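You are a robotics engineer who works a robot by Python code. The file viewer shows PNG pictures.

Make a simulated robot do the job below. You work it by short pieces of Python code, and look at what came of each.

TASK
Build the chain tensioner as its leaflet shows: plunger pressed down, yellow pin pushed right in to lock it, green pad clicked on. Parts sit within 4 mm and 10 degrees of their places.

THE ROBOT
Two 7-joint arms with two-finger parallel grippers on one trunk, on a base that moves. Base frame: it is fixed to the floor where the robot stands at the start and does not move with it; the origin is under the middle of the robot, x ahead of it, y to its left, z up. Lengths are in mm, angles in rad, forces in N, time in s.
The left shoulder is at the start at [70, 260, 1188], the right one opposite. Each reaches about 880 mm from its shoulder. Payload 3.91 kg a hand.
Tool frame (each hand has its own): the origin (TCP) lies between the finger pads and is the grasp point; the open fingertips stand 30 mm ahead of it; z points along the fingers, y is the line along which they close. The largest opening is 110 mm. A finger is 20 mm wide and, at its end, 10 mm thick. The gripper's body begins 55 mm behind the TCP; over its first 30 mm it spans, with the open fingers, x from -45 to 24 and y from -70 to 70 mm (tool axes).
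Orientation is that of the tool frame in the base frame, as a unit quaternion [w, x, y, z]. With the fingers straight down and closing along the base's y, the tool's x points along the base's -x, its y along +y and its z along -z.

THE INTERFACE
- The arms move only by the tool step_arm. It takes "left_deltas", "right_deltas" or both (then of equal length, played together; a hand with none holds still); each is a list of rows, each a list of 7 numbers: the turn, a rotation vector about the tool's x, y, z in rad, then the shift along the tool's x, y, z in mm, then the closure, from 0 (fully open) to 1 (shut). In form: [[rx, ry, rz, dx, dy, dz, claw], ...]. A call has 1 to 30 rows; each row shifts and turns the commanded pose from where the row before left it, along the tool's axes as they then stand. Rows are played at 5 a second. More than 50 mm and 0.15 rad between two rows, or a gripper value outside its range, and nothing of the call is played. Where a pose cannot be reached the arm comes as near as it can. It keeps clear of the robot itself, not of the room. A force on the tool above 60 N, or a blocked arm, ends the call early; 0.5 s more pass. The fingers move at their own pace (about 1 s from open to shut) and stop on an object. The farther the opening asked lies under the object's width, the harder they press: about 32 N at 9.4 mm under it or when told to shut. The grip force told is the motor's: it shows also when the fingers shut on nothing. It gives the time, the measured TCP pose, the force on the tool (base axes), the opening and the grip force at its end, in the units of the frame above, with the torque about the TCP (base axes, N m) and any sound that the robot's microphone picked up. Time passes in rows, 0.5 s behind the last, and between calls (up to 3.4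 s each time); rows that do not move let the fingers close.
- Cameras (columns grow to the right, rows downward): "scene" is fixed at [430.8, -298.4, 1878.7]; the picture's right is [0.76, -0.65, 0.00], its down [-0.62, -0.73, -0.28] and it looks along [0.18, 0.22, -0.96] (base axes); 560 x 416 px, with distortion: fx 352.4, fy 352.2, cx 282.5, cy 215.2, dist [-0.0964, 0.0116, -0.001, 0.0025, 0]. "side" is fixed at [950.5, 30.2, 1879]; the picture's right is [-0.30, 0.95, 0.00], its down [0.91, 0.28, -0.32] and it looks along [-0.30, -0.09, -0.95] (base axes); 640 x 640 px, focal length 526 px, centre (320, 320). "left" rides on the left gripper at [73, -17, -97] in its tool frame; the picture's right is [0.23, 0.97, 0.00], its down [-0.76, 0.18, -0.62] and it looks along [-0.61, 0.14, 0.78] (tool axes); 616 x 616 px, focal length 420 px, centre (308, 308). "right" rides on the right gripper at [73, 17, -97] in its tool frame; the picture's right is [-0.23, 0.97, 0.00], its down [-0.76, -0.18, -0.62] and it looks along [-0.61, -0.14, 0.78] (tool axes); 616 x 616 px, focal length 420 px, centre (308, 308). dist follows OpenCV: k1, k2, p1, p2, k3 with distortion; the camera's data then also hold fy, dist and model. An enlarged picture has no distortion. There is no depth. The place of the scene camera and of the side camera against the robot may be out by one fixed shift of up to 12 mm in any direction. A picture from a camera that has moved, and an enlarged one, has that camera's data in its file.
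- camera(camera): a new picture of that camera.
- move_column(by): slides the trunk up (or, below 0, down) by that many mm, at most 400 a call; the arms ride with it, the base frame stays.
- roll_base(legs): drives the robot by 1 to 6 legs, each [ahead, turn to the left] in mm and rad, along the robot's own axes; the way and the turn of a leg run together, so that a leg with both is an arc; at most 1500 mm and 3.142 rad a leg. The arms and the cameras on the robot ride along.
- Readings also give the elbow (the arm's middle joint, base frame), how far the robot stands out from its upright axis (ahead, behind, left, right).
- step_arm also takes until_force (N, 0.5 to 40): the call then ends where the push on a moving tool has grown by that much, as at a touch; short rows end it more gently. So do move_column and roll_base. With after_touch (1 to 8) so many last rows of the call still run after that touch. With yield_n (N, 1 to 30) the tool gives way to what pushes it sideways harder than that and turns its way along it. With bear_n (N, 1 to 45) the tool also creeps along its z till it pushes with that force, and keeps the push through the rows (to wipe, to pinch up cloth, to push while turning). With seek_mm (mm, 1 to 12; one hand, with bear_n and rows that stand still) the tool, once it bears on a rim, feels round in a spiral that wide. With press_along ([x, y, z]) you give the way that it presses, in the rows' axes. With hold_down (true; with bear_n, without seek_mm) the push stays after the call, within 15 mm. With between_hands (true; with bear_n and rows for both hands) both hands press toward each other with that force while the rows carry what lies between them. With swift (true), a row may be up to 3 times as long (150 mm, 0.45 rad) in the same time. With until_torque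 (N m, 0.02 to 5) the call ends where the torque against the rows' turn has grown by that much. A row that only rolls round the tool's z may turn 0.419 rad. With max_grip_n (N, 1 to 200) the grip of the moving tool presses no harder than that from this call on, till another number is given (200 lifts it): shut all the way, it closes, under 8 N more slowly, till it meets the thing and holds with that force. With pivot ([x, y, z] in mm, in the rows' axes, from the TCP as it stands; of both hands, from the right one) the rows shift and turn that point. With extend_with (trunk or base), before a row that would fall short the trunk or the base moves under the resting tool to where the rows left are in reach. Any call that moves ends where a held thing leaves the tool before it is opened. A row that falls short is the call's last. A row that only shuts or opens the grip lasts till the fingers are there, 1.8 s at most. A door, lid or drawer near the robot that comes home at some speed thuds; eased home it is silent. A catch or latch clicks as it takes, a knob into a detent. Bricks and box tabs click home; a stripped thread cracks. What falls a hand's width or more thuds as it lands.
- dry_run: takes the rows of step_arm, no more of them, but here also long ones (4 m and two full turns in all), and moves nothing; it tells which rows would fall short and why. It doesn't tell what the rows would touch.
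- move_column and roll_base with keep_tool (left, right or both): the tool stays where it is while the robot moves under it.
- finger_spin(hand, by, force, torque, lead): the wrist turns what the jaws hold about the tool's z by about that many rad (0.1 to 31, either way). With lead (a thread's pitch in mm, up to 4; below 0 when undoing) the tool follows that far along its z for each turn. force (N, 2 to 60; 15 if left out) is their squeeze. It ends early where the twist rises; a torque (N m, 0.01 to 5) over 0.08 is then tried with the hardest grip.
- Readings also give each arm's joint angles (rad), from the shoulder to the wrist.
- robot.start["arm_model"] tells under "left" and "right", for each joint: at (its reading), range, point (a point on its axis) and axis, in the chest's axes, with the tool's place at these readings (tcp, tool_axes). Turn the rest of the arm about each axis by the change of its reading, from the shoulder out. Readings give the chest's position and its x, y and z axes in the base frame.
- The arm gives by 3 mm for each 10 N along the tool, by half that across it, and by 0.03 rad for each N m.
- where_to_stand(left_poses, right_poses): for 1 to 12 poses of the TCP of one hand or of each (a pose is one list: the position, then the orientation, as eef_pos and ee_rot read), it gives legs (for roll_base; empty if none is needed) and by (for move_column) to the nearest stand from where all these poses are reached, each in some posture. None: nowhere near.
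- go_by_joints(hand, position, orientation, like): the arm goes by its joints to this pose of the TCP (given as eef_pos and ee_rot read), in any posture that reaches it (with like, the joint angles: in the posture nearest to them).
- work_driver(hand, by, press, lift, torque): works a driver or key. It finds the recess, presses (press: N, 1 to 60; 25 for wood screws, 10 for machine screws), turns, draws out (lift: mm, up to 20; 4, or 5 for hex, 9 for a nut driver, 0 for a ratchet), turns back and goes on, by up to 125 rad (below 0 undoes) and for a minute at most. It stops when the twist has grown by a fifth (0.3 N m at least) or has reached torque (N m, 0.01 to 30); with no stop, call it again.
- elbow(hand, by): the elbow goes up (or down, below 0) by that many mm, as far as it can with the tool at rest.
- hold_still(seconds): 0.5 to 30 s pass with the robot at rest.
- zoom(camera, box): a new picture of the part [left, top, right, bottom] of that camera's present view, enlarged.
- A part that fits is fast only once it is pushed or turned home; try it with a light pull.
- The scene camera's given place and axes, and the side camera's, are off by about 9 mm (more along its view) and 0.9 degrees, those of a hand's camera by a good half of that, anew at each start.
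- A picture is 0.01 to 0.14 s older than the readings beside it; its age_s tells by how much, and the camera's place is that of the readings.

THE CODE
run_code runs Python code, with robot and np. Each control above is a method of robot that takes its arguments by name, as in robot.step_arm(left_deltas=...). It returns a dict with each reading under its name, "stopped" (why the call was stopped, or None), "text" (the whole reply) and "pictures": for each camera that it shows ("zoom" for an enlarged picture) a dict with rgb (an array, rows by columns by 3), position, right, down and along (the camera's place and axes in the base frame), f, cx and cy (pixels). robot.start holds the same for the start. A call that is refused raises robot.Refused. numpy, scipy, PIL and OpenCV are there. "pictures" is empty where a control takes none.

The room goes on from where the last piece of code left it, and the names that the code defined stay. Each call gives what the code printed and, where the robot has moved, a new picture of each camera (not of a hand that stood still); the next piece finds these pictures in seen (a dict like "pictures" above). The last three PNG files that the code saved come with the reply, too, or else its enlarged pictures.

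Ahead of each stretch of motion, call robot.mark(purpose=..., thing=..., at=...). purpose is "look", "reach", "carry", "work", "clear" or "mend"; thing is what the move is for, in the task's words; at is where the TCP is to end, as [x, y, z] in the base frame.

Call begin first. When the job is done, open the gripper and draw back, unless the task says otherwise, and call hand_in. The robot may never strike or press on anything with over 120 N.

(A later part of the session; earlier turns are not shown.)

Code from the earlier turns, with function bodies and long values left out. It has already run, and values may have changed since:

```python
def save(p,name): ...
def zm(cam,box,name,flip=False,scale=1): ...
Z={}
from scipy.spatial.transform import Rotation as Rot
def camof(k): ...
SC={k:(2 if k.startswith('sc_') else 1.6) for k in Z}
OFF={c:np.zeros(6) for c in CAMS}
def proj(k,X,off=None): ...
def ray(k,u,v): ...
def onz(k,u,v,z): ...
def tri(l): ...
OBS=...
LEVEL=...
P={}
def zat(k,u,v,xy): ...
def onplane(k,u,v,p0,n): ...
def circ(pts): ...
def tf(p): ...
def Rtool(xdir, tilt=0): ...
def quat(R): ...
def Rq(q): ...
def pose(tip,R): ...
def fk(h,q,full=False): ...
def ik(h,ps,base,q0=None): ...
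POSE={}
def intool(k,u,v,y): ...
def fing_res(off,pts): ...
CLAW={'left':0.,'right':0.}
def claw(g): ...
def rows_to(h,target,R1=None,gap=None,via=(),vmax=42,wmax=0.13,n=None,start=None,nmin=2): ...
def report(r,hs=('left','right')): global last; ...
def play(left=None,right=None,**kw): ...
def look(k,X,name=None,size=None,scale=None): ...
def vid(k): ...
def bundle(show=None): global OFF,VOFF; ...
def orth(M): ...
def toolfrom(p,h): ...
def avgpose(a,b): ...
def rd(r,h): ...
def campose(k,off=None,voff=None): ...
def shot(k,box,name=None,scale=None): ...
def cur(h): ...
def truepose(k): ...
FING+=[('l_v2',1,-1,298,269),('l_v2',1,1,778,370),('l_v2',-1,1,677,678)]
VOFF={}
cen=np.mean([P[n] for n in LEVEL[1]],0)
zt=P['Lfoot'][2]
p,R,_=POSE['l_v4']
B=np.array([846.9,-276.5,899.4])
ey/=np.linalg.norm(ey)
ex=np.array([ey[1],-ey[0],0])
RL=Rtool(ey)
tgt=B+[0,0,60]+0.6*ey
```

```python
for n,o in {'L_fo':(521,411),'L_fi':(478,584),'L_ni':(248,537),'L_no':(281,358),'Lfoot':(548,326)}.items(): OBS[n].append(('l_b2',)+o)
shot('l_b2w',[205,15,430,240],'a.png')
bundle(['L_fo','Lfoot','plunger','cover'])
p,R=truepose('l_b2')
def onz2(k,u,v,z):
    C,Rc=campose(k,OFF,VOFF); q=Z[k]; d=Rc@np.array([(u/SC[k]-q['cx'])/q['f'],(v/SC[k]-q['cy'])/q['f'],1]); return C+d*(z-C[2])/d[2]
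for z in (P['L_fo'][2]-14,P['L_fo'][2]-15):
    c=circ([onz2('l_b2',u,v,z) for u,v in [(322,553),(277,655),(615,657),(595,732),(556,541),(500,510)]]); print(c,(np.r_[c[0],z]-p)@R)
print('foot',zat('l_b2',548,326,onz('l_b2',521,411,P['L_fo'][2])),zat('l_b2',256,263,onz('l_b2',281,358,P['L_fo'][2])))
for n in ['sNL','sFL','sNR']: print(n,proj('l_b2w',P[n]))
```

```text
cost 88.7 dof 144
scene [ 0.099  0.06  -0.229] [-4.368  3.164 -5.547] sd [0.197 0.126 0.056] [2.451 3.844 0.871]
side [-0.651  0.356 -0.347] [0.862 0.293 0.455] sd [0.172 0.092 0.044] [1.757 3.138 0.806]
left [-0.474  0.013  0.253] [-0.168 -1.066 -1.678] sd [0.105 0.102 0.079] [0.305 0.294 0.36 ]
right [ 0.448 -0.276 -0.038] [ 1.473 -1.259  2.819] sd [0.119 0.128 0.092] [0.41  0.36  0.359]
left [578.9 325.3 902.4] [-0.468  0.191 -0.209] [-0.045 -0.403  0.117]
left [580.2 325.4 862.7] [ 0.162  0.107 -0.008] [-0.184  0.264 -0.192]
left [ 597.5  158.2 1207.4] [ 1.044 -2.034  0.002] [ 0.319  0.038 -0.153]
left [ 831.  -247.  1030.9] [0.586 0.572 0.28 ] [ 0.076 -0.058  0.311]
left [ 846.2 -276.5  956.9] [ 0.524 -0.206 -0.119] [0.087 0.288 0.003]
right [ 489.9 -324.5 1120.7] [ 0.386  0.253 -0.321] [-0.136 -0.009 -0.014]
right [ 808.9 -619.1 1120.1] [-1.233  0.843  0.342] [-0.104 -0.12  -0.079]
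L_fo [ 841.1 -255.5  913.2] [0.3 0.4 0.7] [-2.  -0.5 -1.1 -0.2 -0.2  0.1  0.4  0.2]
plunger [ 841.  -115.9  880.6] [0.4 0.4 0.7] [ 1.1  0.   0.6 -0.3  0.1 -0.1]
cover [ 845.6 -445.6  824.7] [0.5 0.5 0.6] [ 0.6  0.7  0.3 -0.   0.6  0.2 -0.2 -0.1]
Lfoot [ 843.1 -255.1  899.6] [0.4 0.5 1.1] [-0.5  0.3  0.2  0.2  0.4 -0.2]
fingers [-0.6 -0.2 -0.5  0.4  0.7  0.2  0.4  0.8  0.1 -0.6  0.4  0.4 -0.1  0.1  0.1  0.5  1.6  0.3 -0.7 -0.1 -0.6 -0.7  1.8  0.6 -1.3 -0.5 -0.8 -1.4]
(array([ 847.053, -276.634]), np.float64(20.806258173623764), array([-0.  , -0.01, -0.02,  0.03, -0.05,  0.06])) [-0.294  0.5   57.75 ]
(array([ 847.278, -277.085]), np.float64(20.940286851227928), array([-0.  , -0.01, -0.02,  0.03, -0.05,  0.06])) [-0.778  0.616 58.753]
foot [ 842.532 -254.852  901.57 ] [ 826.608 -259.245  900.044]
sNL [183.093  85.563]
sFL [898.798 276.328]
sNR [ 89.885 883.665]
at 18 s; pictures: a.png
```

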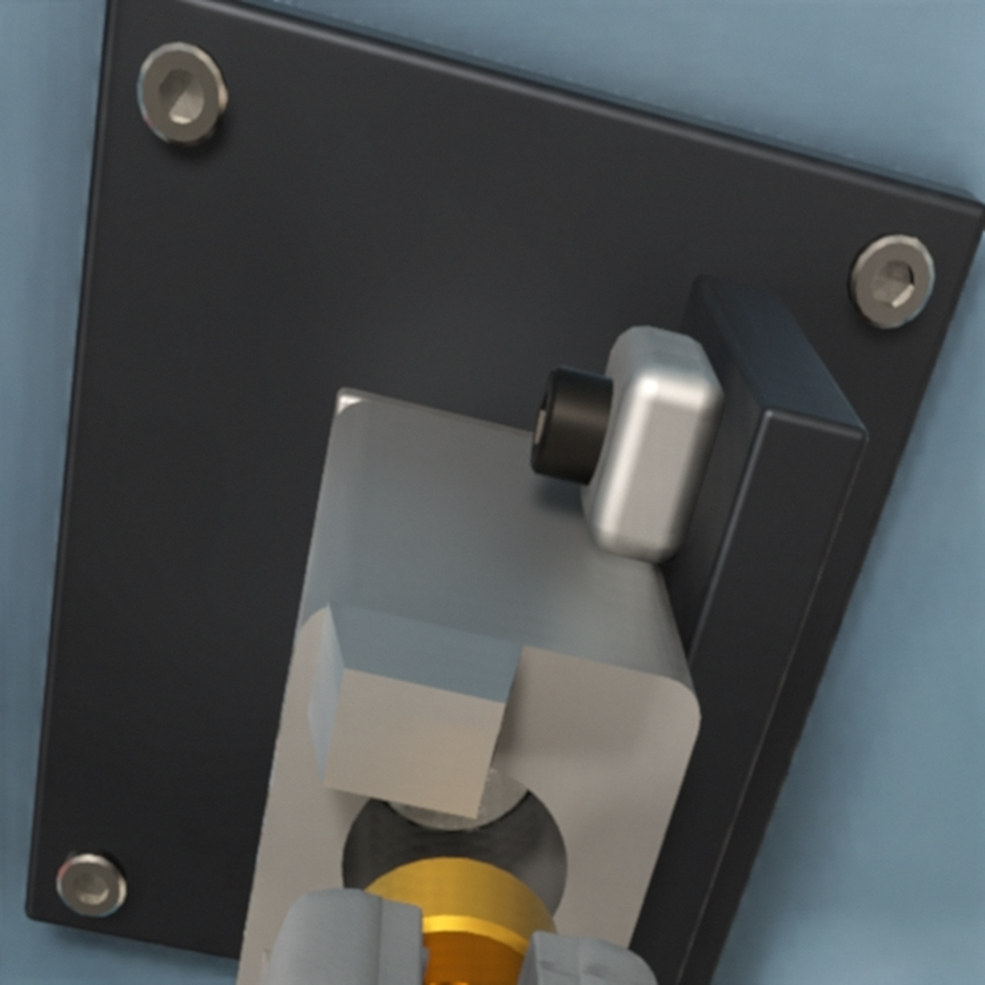

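```python
for n,o in {'sNL':(181,97),'sFL':(894,285),'sNR':(90,888)}.items(): OBS[n].append(('l_b2w',)+o)
rows=[[0,0,0,0.15,0.25,4.5,1]]*2+[[0,0,0,0,0,4,1]]+[[0,0,0,0,0,2.2,1]]*6
r=play(left=rows,until_force=4)
shot('l_b3',[231,160,381,310],'a.png'); print(cur('left')[0])
```

```text
t 20.7 stopped None
left [845.5, -274.6, 933.4] [-0.001, 0.623, 0.782, -0.001] F [0.7, -0.4, -0.2] T [-0.03, 0.0, 0.0] gap 7.2 32.1 q [1.838, -0.052, -2.039, 1.358, -1.15, 0.363, 1.566]
   left joints allow a turn about the tool's z of: [4.887, -1.571]
   robot x, y, heading: [295.5, -335.1, 0.083]
   chest position: [294.2, -336.6, 1187.2]
[ 846.328 -274.715  933.287]
at 21 s; pictures: scene, left, side, a.png
```

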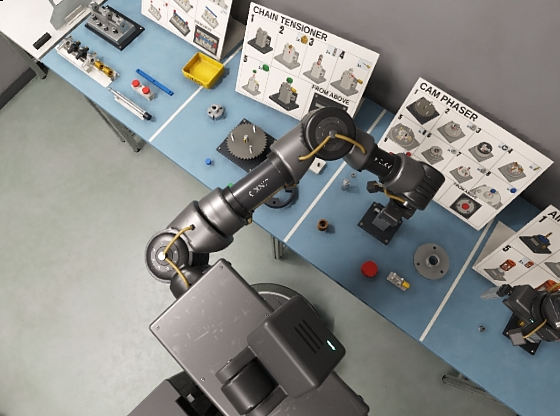

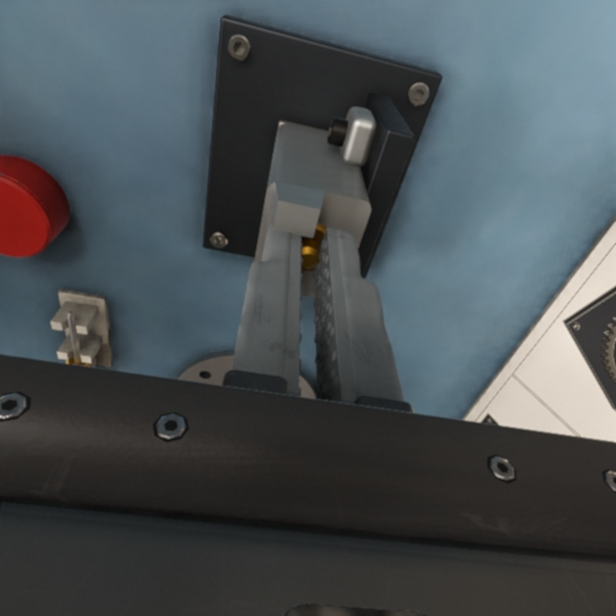

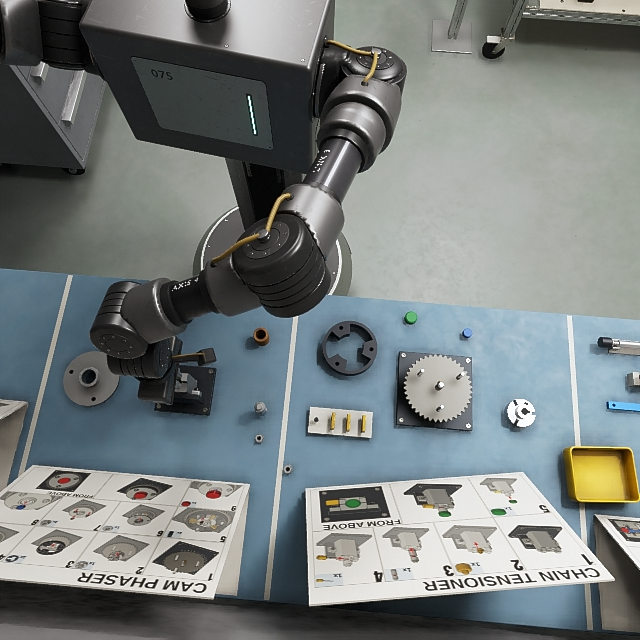

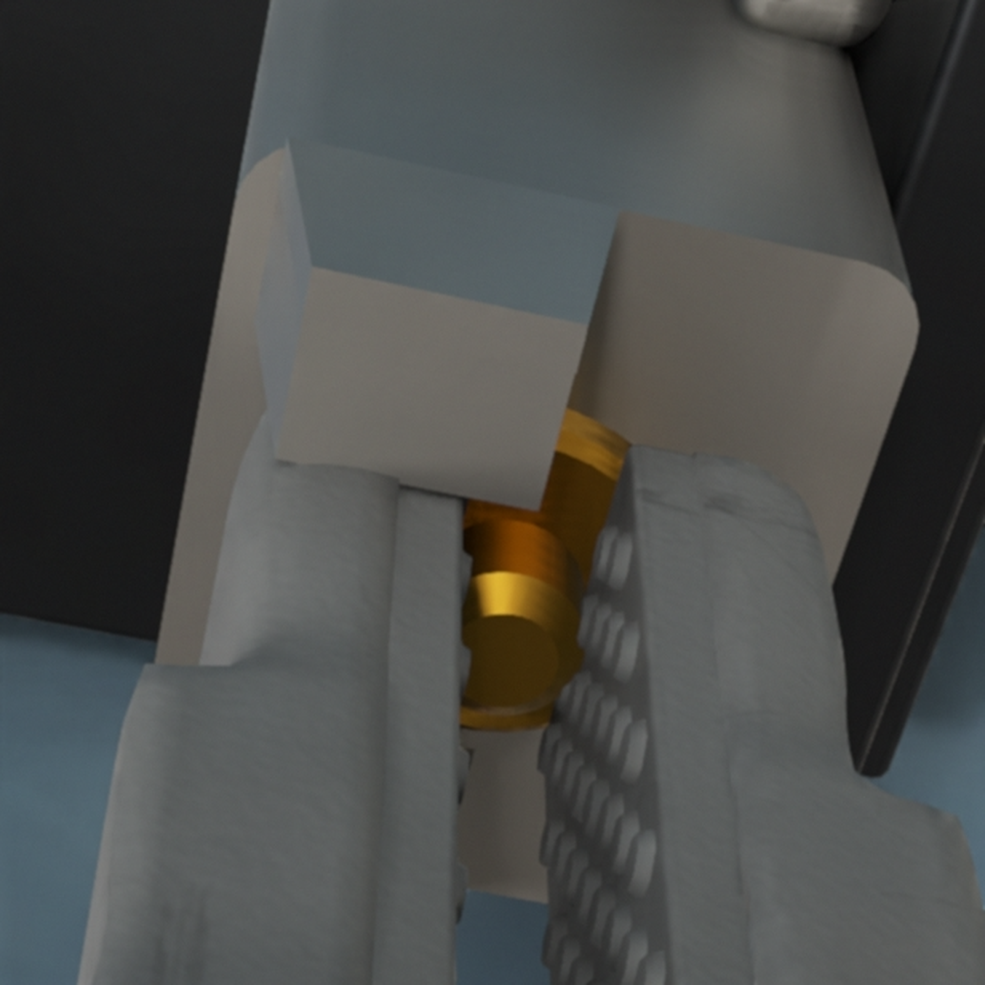

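```python
robot.mark(purpose='clear',thing='brass valve in the bore',at=[847,-276,931])
r=play(left=[[0,0,0,-0.5,0,1.2,1],[0,0,0,-0.3,0,1.0,1],[0,0,0,0,0,0,claw(22)]])
shot('l_b4',[231,160,381,310],'a.png')
PL=P['plunger']
def rimz(k,u,v,c,rad):
    C,d=ray(k,u,v); a=d[:2]@d[:2]; b=2*(C[:2]-c[:2])@d[:2]; cc=(C[:2]-c[:2])@(C[:2]-c[:2])-rad**2
    t=(-b-np.sqrt(max(0,b*b-4*a*cc)))/2/a; return round((C+t*d)[2],1)
print('r',[rimz('r_pl',u,v,PL,9.8) for u,v in [(450,380),(470,422),(548,550),(575,594),(630,677)]])
print('l',[rimz('l_pl',u,v,PL,9.8) for u,v in [(360,213),(335,232),(260,301),(230,322),(190,371)]])
```

```text
t 21.5 stopped None
left [845.7, -276.7, 930.9] [-0.002, 0.623, 0.782, 0.0] F [-0.3, 0.3, 0.0] T [0.01, -0.03, -0.03] gap 22.1 0.0 q [1.831, -0.059, -2.042, 1.349, -1.15, 0.361, 1.562]
   left joints allow a turn about the tool's z of: [4.887, -1.571]
   robot x, y, heading: [295.5, -335.1, 0.083]
   chest position: [294.1, -336.9, 1187.2]
r [np.float64(818.5), np.float64(826.3), np.float64(850.0), np.float64(857.8), np.float64(872.3)]
l [np.float64(819.1), np.float64(826.6), np.float64(850.8), np.float64(858.4), np.float64(873.1)]
at 22 s; pictures: scene, left, side, a.png
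```

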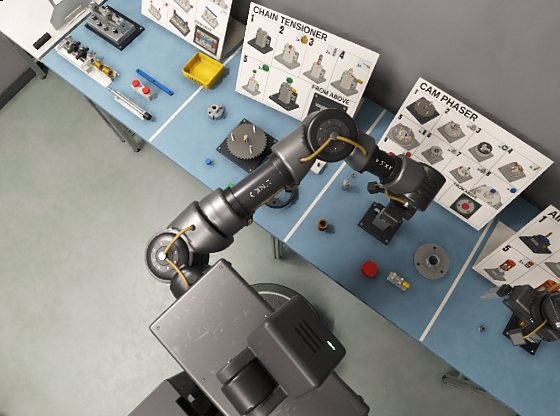

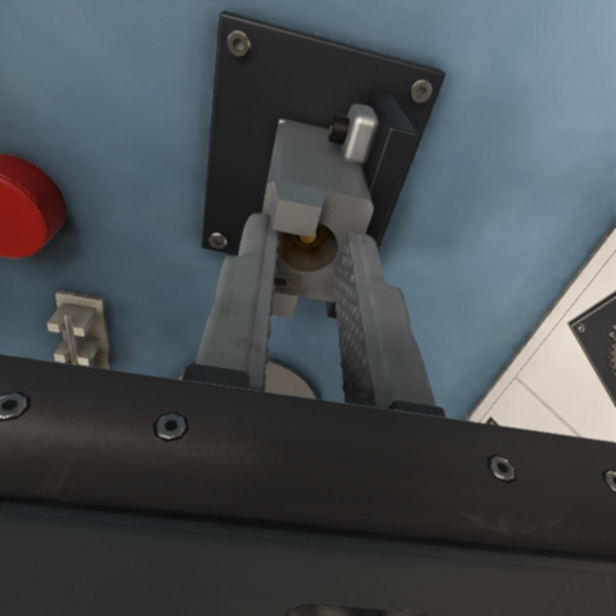

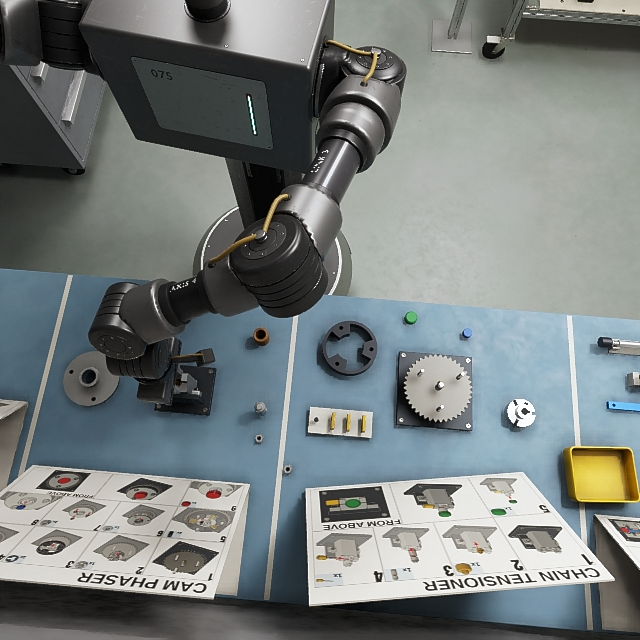

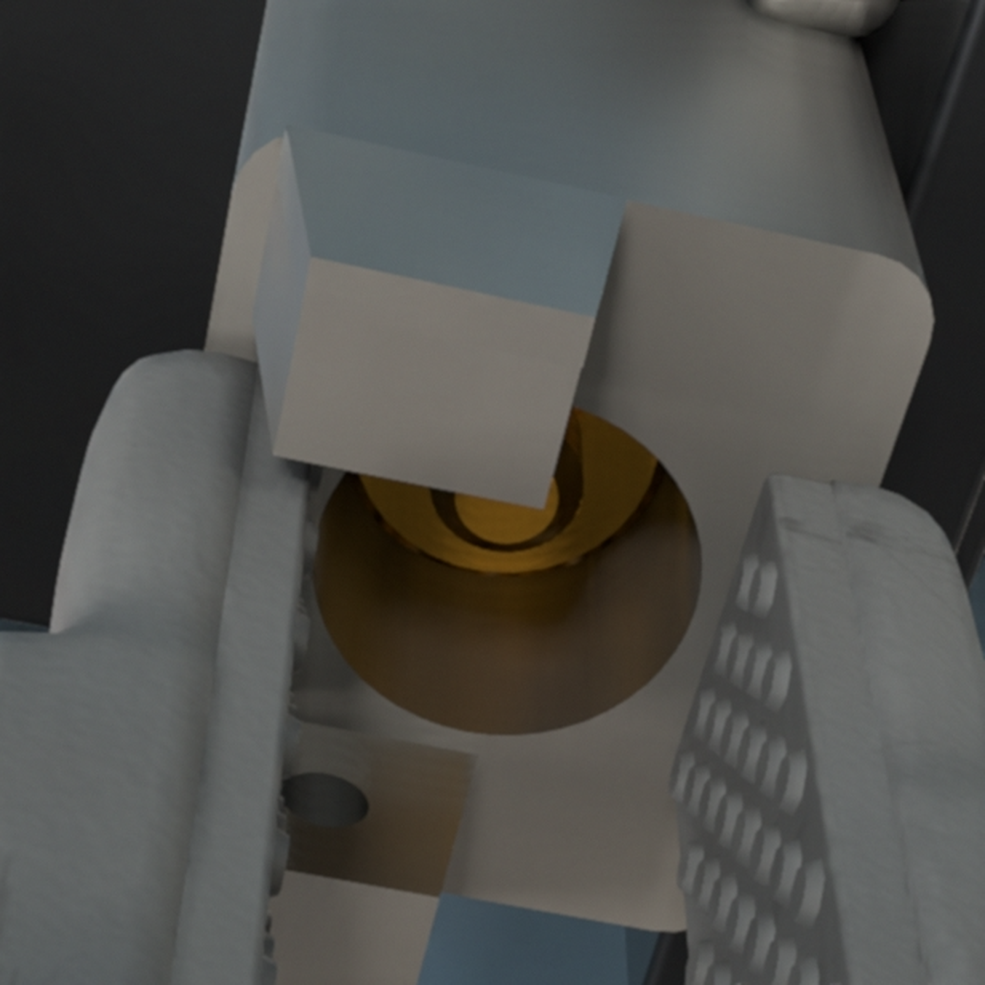

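```python
for n,o in {'L_fo':(594,316),'L_fi':(545,508),'L_ni':(274,455),'L_no':(311,256),'R_fi':(441,895)}.items(): OBS[n].append(('l_b4',)+o)
OBS['holeRi']=[('l_b4',324,799),('si_body',386,403),('si_pin',772,982)]
RLt=Rtool(ey,np.radians(20))
def tcp(tip,R): return np.array(tip,float)-30*R[:,2]
grasp=tcp(np.r_[PL[:2],861.7]-1.5*ey,RLt)
robot.mark(purpose='reach',thing='plunger',at=[float(x) for x in grasp])
p,R=cur('left'); pre=grasp+[0,0,32]
up=[[0,0,0,0,0,-5,claw(22)],[0,0,0,0,0,-12,claw(24)]]; CLAW['left']=claw(24)
p1=p-17*R[:,2]
rows=up+rows_to('left',pre,RLt,gap=38,via=[p1+[0,0,45],pre+[0,0,60]],start=(p1,R),vmax=36)+[[0,0,0,0,0,0,claw(38)]]
d=robot.dry_run(left_deltas=rows)['text']; print(len(rows),d); assert 'every row' in d
r=play(left=rows); print(pre,cur('left')[0])
look('l_p1',PL-[0,0,18],'a.png',size=210); print(proj('l_p1',PL))
look('si_b5',B,'b.png')
```

```text
12 every row is in reach
t 24.2 stopped None
left [840.5, -105.5, 918.3] [0.139, 0.614, 0.77, -0.108] F [-1.0, -0.7, -0.4] T [0.07, 0.01, -0.02] gap 37.0 0.1 q [1.785, 0.583, -2.019, 1.698, -0.878, 0.237, 1.304]
   left joints allow a turn about the tool's z of: [4.363, -1.745]
   robot x, y, heading: [295.5, -335.1, 0.083]
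   chest position: [292.7, -337.3, 1187.8]
[ 839.036 -107.312  921.891] [ 840.286 -104.84   918.562]
l_p1 [203, 88, 210] pred [493. 491.]
[476.977 655.735]
si_b5 [123, 328, 106] pred [518. 521.]
at 24 s; pictures: scene, left, side, a.png, b.png
```

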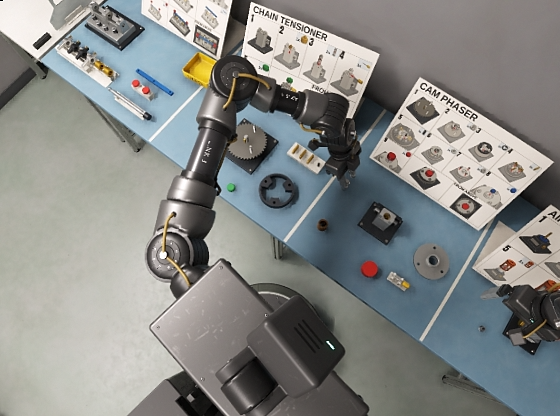

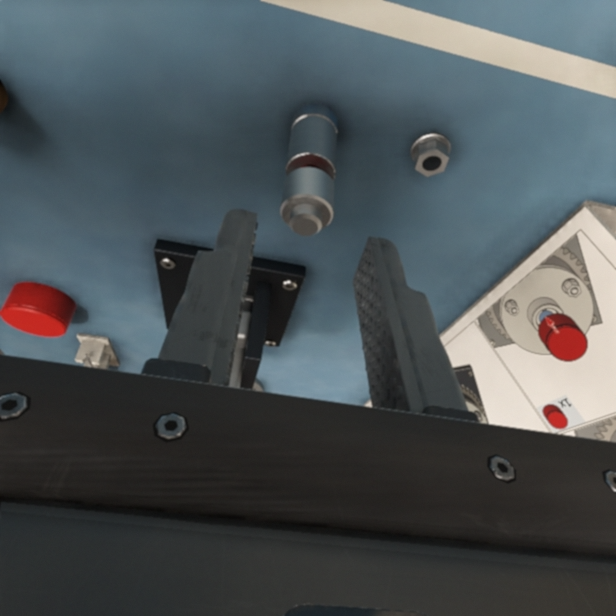

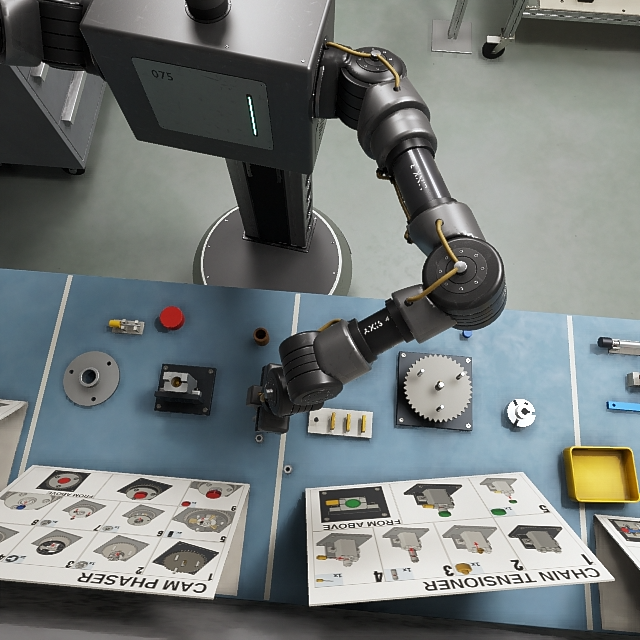

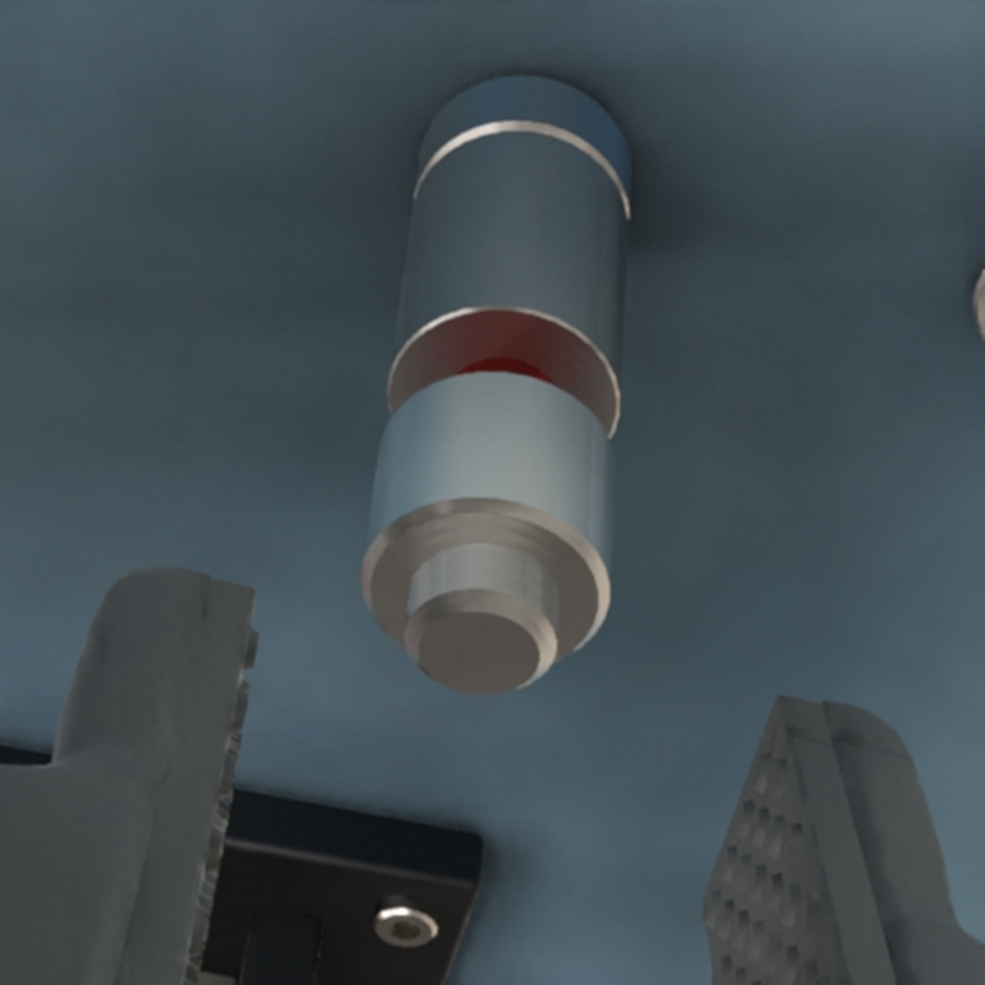

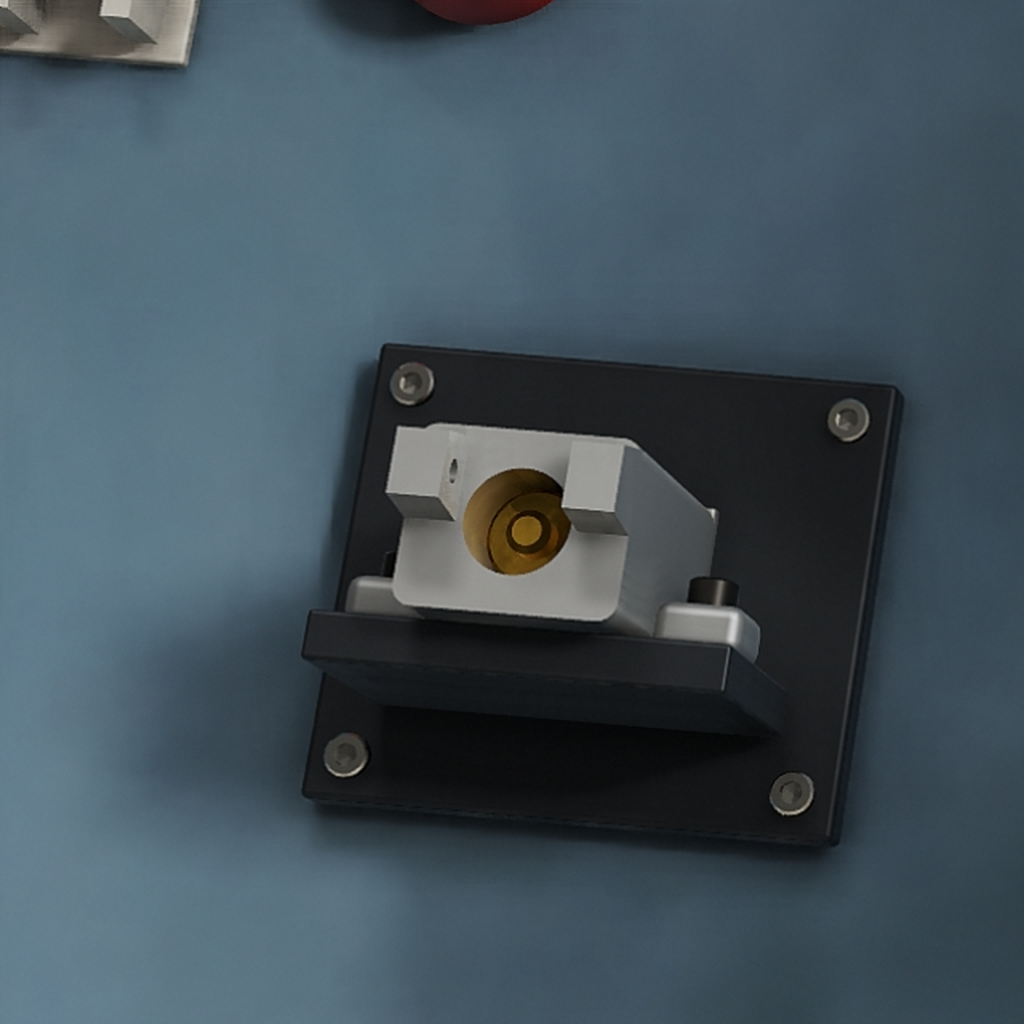

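```python
OBS['plunger'].append(('l_p1',478,653)); OBS['sFL'].append(('l_p1',406,931))
FING+=[('l_p1',1,-1,256,586),('l_p1',1,1,779,695),('l_p1',-1,1,701,915)]
bundle(['plunger','holeRi','L_fo','R_fi'])
PL=P['plunger']; grasp=tcp(np.r_[PL[:2],PL[2]-18.9]-1.5*ey,RLt)
p,R=truepose('l_p1')
rows=rows_to('left',grasp,RLt,gap=30,start=(p-0.5*np.array([0,2.5,-2.7]),R),vmax=9)+[[0,0,0,0,0,0,claw(30)]]
r=play(left=rows); print(grasp,cur('left')[0], Rot.from_matrix(cur('left')[1].T@RLt).as_rotvec())
look('l_p2',PL-[0,0,22],'a.png',size=210); print(proj('l_p2',PL))
```

```text
cost 117.6 dof 173
scene [ 0.133  0.027 -0.207] [-3.748  4.271 -5.344] sd [0.181 0.121 0.051] [2.368 3.533 0.801]
side [-0.522  0.392 -0.32 ] [0.063 2.574 0.576] sd [0.155 0.086 0.04 ] [1.659 2.83  0.733]
left [-0.328 -0.08   0.264] [ 0.067 -0.773 -1.361] sd [0.091 0.091 0.073] [0.269 0.255 0.336]
right [ 0.519 -0.329 -0.048] [ 1.611 -1.1    2.868] sd [0.114 0.123 0.091] [0.397 0.35  0.356]
left [578.9 325.3 902.4] [-0.546  0.192 -0.037] [-0.073 -0.417  0.135]
left [580.2 325.4 862.7] [ 0.184  0.17  -0.008] [-0.284  0.296 -0.23 ]
left [ 597.5  158.2 1207.4] [ 2.239 -2.815  0.452] [ 0.492  0.071 -0.245]
left [ 831.  -247.  1030.9] [-1.323 -0.189  0.844] [-0.083 -0.166  0.169]
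left [ 840.3 -104.8  918.6] [ 1.104  1.178 -1.275] [-0.295 -0.032 -0.162]
left [ 845.9 -277.1  930. ] [-0.174 -0.384 -0.604] [0.789 0.217 0.141]
left [ 846.2 -276.5  956.9] [ 2.258  0.77  -0.29 ] [-0.231  0.23   0.332]
right [ 489.9 -324.5 1120.7] [ 0.665  0.075 -0.606] [-0.156 -0.037 -0.038]
right [ 808.9 -619.1 1120.1] [-1.654  1.214  0.508] [-0.151 -0.16  -0.108]
L_fo [ 841.  -255.9  912.4] [0.3 0.3 0.6] [-1.9 -0.5 -1.2 -0.2 -0.2 -0.   0.1  0.3  0.3 -0.1]
R_fi [ 848.5 -288.8  912.3] [0.3 0.4 0.6] [-0.9 -0.5  0.   0.2 -0.2  0.5]
plunger [ 840.8 -116.2  879.7] [0.3 0.4 0.5] [ 1.   0.3  0.7 -0.3  0.3 -0.2  0.1  0.2]
holeRi [ 842.1 -290.4  905.4] [0.3 0.5 0.7] [-0.2  0.1 -0.1 -0.1  0.2  0.4]
fingers [-0.9 -0.1 -0.7  0.6  1.2  0.3  0.8  1.1  0.1 -0.5  0.4  0.5 -0.1  0.1  0.1  0.5  1.5  0.3 -0.6 -0.  -0.5 -0.5  1.7  0.6 -1.2 -0.4 -0.7 -1.2  1.8  0.6 -1.3
 -0.4 -0.9 -1.9]
t 26.4 stopped None
left [839.2, -107.4, 890.5] [0.134, 0.614, 0.77, -0.108] F [-0.2, -0.3, 0.4] T [-0.01, -0.01, 0.04] gap 31.2 0.1 q [1.74, 0.56, -2.051, 1.676, -0.838, 0.208, 1.295]
   left joints allow a turn about the tool's z of: [4.363, -1.745]
   robot x, y, heading: [295.5, -335.1, 0.083]
   chest position: [294.6, -336.9, 1186.6]
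[ 838.878 -107.652  889.022] [ 839.066 -108.17   889.994] [-0.001 -0.003  0.002]
l_p2 [206, 131, 210] pred [488. 496.]
[464.954 737.187]
at 26 s; pictures: scene, left, side, a.png
```

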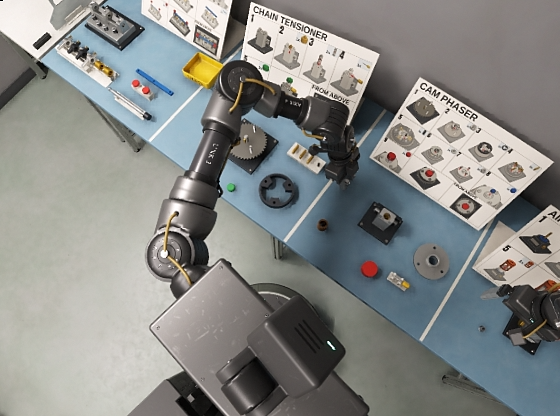

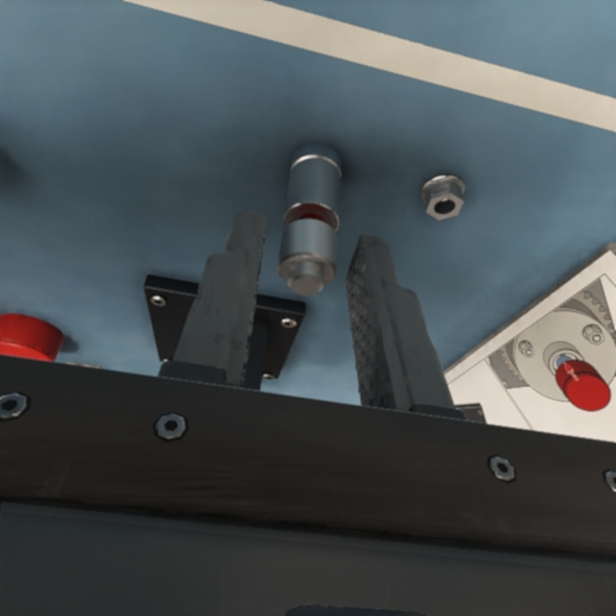

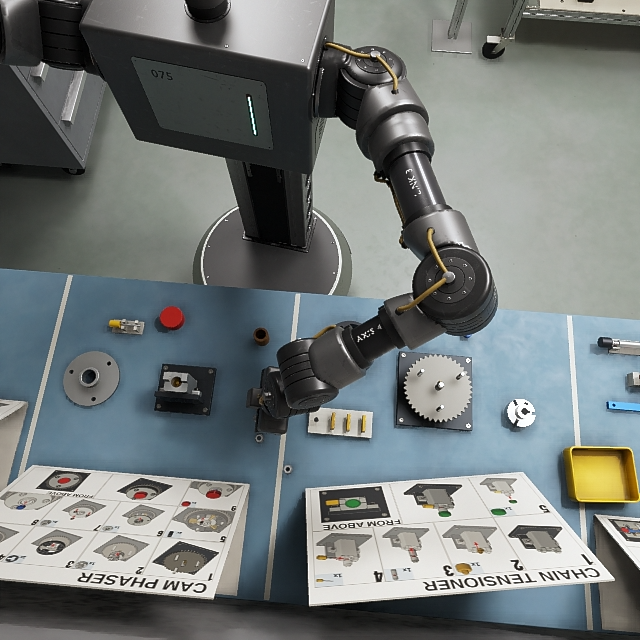

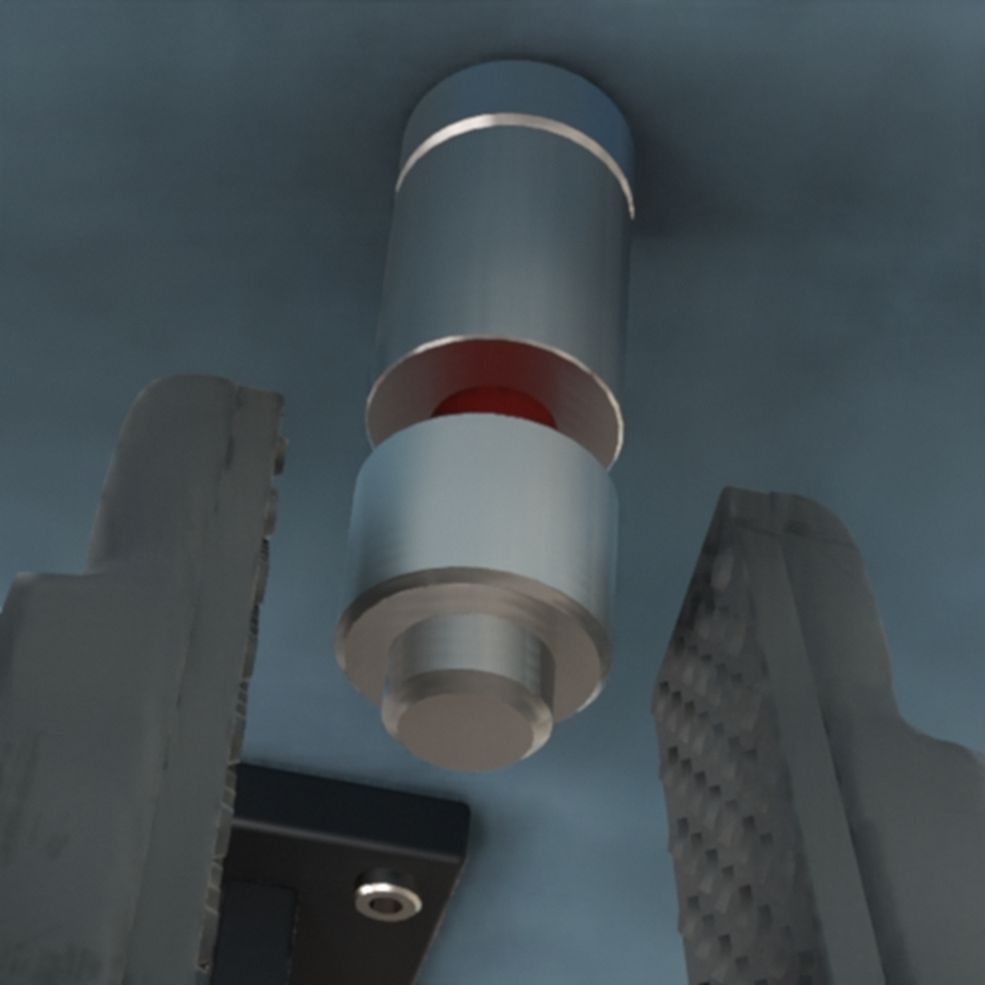

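```python
OBS['plunger'].append(('l_p2',466,732)); OBS['sFL'].append(('l_p2',387,906))
def row(h,d,c,R=None,rv=(0,0,0)):
    R=cur(h)[1] if R is None else R; return [float(x) for x in np.r_[R.T@np.array(rv,float),R.T@np.array(d,float),c]]
r=play(left=[row('left',[0,0,-0.8],claw(24)),[0,0,0,0,0,0,claw(20)],[0,0,0,0,0,0,1]])
shot('l_p3',[206,131,416,341],'a.png')
A0=P['pintip']
def rel(p,o): d=np.array(p)-o; return np.round([d@ex,d@ey,d[2]],1)
kf=tri([('sc_pin',710,457),('si_pin',293,475),('r_pin',372,587),('l_b1p',447,642)]); print('knob front',kf,rel(kf,A0))
zb=tri([('sc_pin',730,559),('si_pin',237,432),('r_pin',197,480)])[2]; print('base top',zb)
print('support',rel(onz('l_b1p',541,703,zb),A0),rel(onz('r_pin',246,527,zb),A0),rel(onz('r_pin',296,513,zb),A0))
print('knob outline',[rel(onz('si_pin',u,v,A0[2]),A0) for u,v in [(183,466),(245,438),(241,504),(350,471),(350,489)]])
print('knob l',[rel(onz('l_b1p',u,v,A0[2]),A0) for u,v in [(372,730),(530,750),(414,450),(464,456)]])
```

```text
t 27.6 stopped None
left [839.5, -107.3, 890.2] [0.134, 0.614, 0.77, -0.108] F [-0.2, 0.3, 0.4] T [0.0, 0.0, 0.0] gap 18.9 31.8 q [1.738, 0.56, -2.051, 1.674, -0.838, 0.208, 1.293]
   left joints allow a turn about the tool's z of: [4.363, -1.745]
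   robot x, y, heading: [295.5, -335.1, 0.083]
   chest position: [294.6, -336.9, 1186.6]
knob front [ 763.626 -452.489  838.396] [ -0.1 -42.7  -0.3]
base top 821.8881953667828
support [  3.6 -62.5 -16.8] [ -3.  -62.6 -16.8] [ -2.3 -55.2 -16.8]
knob outline [array([ -0.1, -66.1,   0. ]), array([ -7.4, -54.2,   0. ]), array([  7.3, -52.1,   0. ]), array([ -2. , -30.5,   0. ]), array([  2. , -29.7,   0. ])]
knob l [array([ -7.2, -53.8,   0. ]), array([  7.4, -53.3,   0. ]), array([ -2., -19.,   0.]), array([  2.4, -18.8,   0. ])]
at 28 s; pictures: scene, left, side, a.png
```

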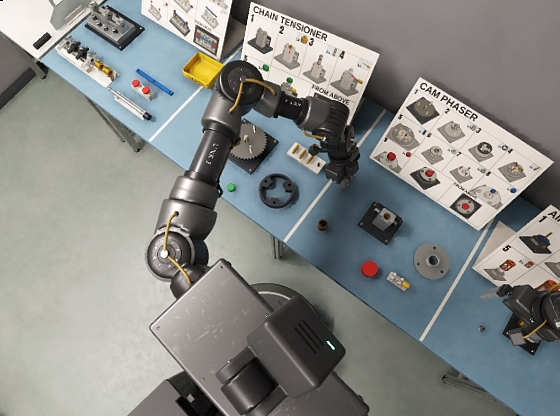

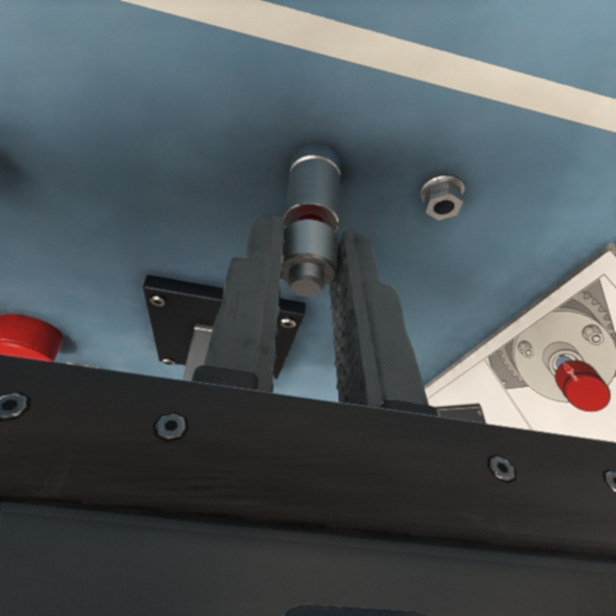

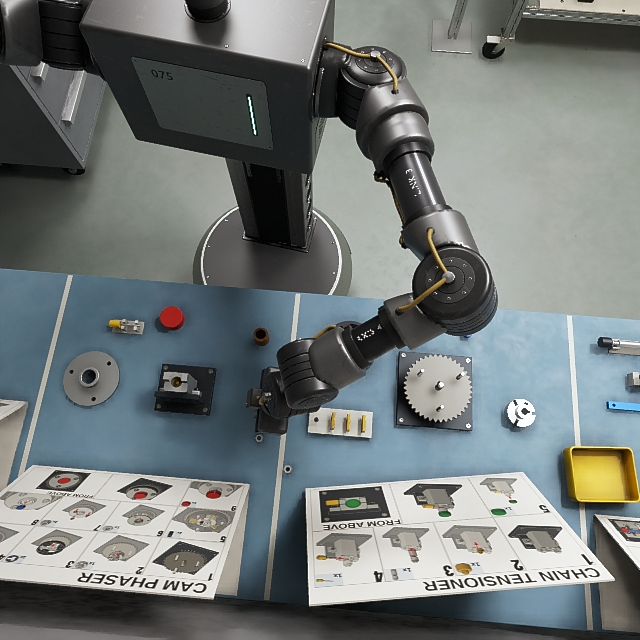

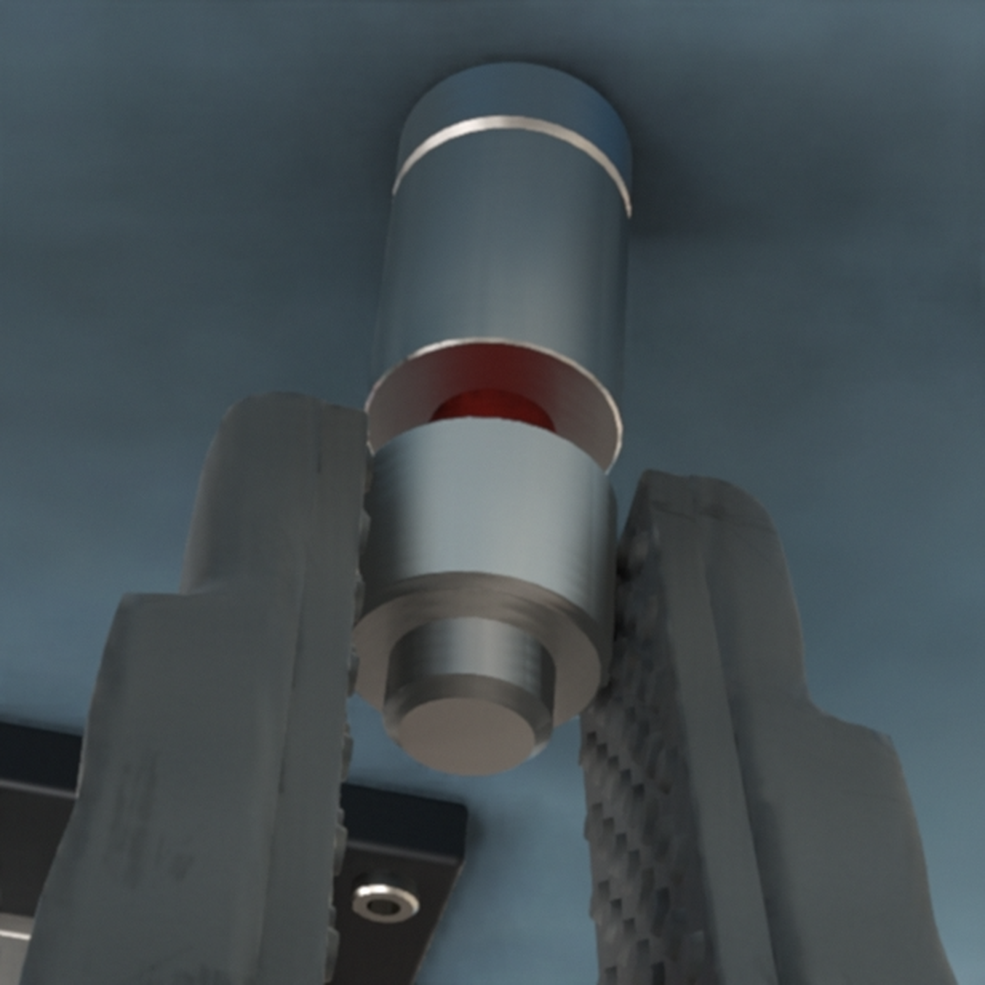

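```python
OBS['plunger'].append(('l_p3',466,736)); OBS['sFL'].append(('l_p3',385,907))
bundle(['plunger','holeRi','L_fo','R_fi','pintip'])
PL=P['plunger'].copy(); pg,Rg=truepose('l_p3')
pl_top=(PL-pg)@Rg; pl_ax=np.array([0,0,-1.])@Rg; print('plunger in tool',pl_top,pl_ax)
print('rims',[rimz('l_p3',u,v,PL,9.8)-PL[2] for u,v in [(520,62),(515,128),(500,338),(490,417),(478,571)]])
zt=P['L_fo'][2]-13.5
c=circ([onz2('l_b4',u,v,zt) for u,v in [(358,473),(315,570),(400,702),(505,735),(620,700),(702,570),(660,461),(574,406)]]); print(c)
print(circ([onz('si_b5',u,v,zt) for u,v in [(520,468),(463,521),(512,575),(570,524)]]))
B=np.r_[c[0],zt]; cen=np.mean([P[n] for n in LEVEL[1]],0); print('rel lugs',rel(cen,B),rel(P['holeRi'],B))
tgt=pg+np.r_[(B-PL)[:2],917.5-(PL[2]-61)]
robot.mark(purpose='carry',thing='plunger into the bore',at=[float(x) for x in tgt-[0,0,32]])
p,R=cur('left')
rows=rows_to('left',tgt,None,via=[p+[0,0,90],p+[0,0,135],tgt+[0,0,35]],vmax=30)+[[0,0,0,0,0,0,1]]
d=robot.dry_run(left_deltas=rows)['text']; print(len(rows),d); assert 'every row' in d
r=play(left=rows); print(tgt,cur('left')[0],Rot.from_matrix(cur('left')[1].T@Rg).as_rotvec())
shot('l_p4',[230,80,390,240],'a.png'); shot('l_p4b',[206,131,416,341],'b.png')
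for n in ['L_fo','L_fi','L_ni','L_no','R_ni','R_no']: print(n,proj('l_p4',P[n]))
```

```text
cost 120.9 dof 181
scene [ 0.164  0.012 -0.214] [-3.45   4.852 -5.439] sd [0.179 0.119 0.05 ] [2.342 3.501 0.8  ]
side [-0.521  0.41  -0.326] [-0.226  2.602  0.384] sd [0.154 0.085 0.039] [1.642 2.817 0.721]
left [-0.306 -0.064  0.274] [ 0.018 -0.714 -1.366] sd [0.088 0.088 0.073] [0.262 0.249 0.332]
right [ 0.514 -0.321 -0.041] [ 1.586 -1.111  2.863] sd [0.113 0.122 0.091] [0.395 0.347 0.356]
left [578.9 325.3 902.4] [-0.541  0.195 -0.014] [-0.08  -0.407  0.133]
left [580.2 325.4 862.7] [ 0.189  0.167 -0.008] [-0.281  0.306 -0.235]
left [ 597.5  158.2 1207.4] [ 2.357 -3.044  0.412] [ 0.544  0.052 -0.249]
left [ 831.  -247.  1030.9] [-1.587 -0.182  0.841] [-0.064 -0.172  0.2  ]
left [ 839.1 -108.2  890. ] [ 1.059  0.495 -0.374] [ 0.069 -0.054  0.053]
left [ 839.4 -108.1  889.7] [ 0.671 -0.012  0.581] [-0.21  -0.123  0.008]
left [ 840.3 -104.8  918.6] [ 0.04   0.874 -1.5  ] [-0.283  0.148 -0.25 ]
left [ 845.9 -277.1  930. ] [-0.159 -0.399 -0.593] [0.825 0.226 0.138]
left [ 846.2 -276.5  956.9] [ 2.086  0.772 -0.312] [-0.2    0.233  0.344]
right [ 489.9 -324.5 1120.7] [ 0.72   0.069 -0.636] [-0.161 -0.042 -0.037]
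right [ 808.9 -619.1 1120.1] [-1.679  1.206  0.5  ] [-0.15  -0.163 -0.109]
L_fo [ 841.  -255.9  912.3] [0.2 0.3 0.6] [-1.9 -0.5 -1.2 -0.2 -0.2 -0.   0.1  0.3  0.3 -0.1]
R_fi [ 848.6 -288.9  912.3] [0.3 0.4 0.6] [-0.9 -0.5  0.   0.2 -0.2  0.5]
plunger [ 840.9 -116.2  879.4] [0.2 0.4 0.4] [ 1.   0.6  0.7  0.   0.4 -0.3  0.3 -0.2  0.1  0.4 -0.4  0.2]
pintip [ 754.3 -410.8  838.7] [0.3 0.4 0.5] [-0.7 -0.5 -1.2  0.5  0.7 -0.9 -0.3  0.6]
holeRi [ 842.2 -290.4  905.4] [0.3 0.5 0.7] [-0.1  0.1 -0.1 -0.1  0.2  0.4]
fingers [-0.9 -0.1 -0.7  0.7  1.2  0.3  0.8  1.1  0.1 -0.5  0.4  0.5 -0.1  0.1  0.1  0.5  1.5  0.3 -0.6 -0.  -0.5 -0.5  1.7  0.6 -1.2 -0.4 -0.7 -1.2  1.8  0.6 -1.3
 -0.5 -0.9 -1.9]
plunger in tool [-4.209 -0.062 12.485] [0.338 0.002 0.941]
rims [np.float64(-59.62555678464719), np.float64(-51.525556784647165), np.float64(-28.525556784647165), np.float64(-20.725556784647097), np.float64(-6.725556784647097)]
(array([ 846.864, -276.795]), np.float64(20.637374778784974), array([-0.29,  0.2 , -0.04,  0.13, -0.16,  0.  ,  0.02,  0.13]))
(array([ 846.975, -277.019]), np.float64(20.951767606959105), array([ 0.06, -0.06,  0.06, -0.06]))
rel lugs [-7.5 -0.4 13.5] [ -7.6 -12.2   6.6]
13 every row is in reach
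t 30.4 stopped None
left [844.4, -268.6, 991.3] [0.136, 0.614, 0.77, -0.108] F [0.0, -0.3, -1.0] T [-0.04, 0.02, 0.0] gap 18.9 31.3 q [1.874, 0.236, -1.895, 1.621, -0.942, 0.281, 1.618]
   left joints allow a turn about the tool's z of: [4.887, -1.571]
   robot x, y, heading: [295.5, -335.1, 0.083]
   chest position: [294.5, -337.0, 1187.5]
[ 845.107 -268.8    988.824] [ 844.528 -269.008  990.964] [ 0.003  0.003 -0.002]
L_fo [617.1   136.287]
L_fi [577.242 281.859]
L_ni [374.686 234.863]
L_no [403.263  83.73 ]
R_ni [311.8   537.764]
R_no [292.576 642.637]
at 30 s; pictures: scene, left, side, a.png, b.png
```

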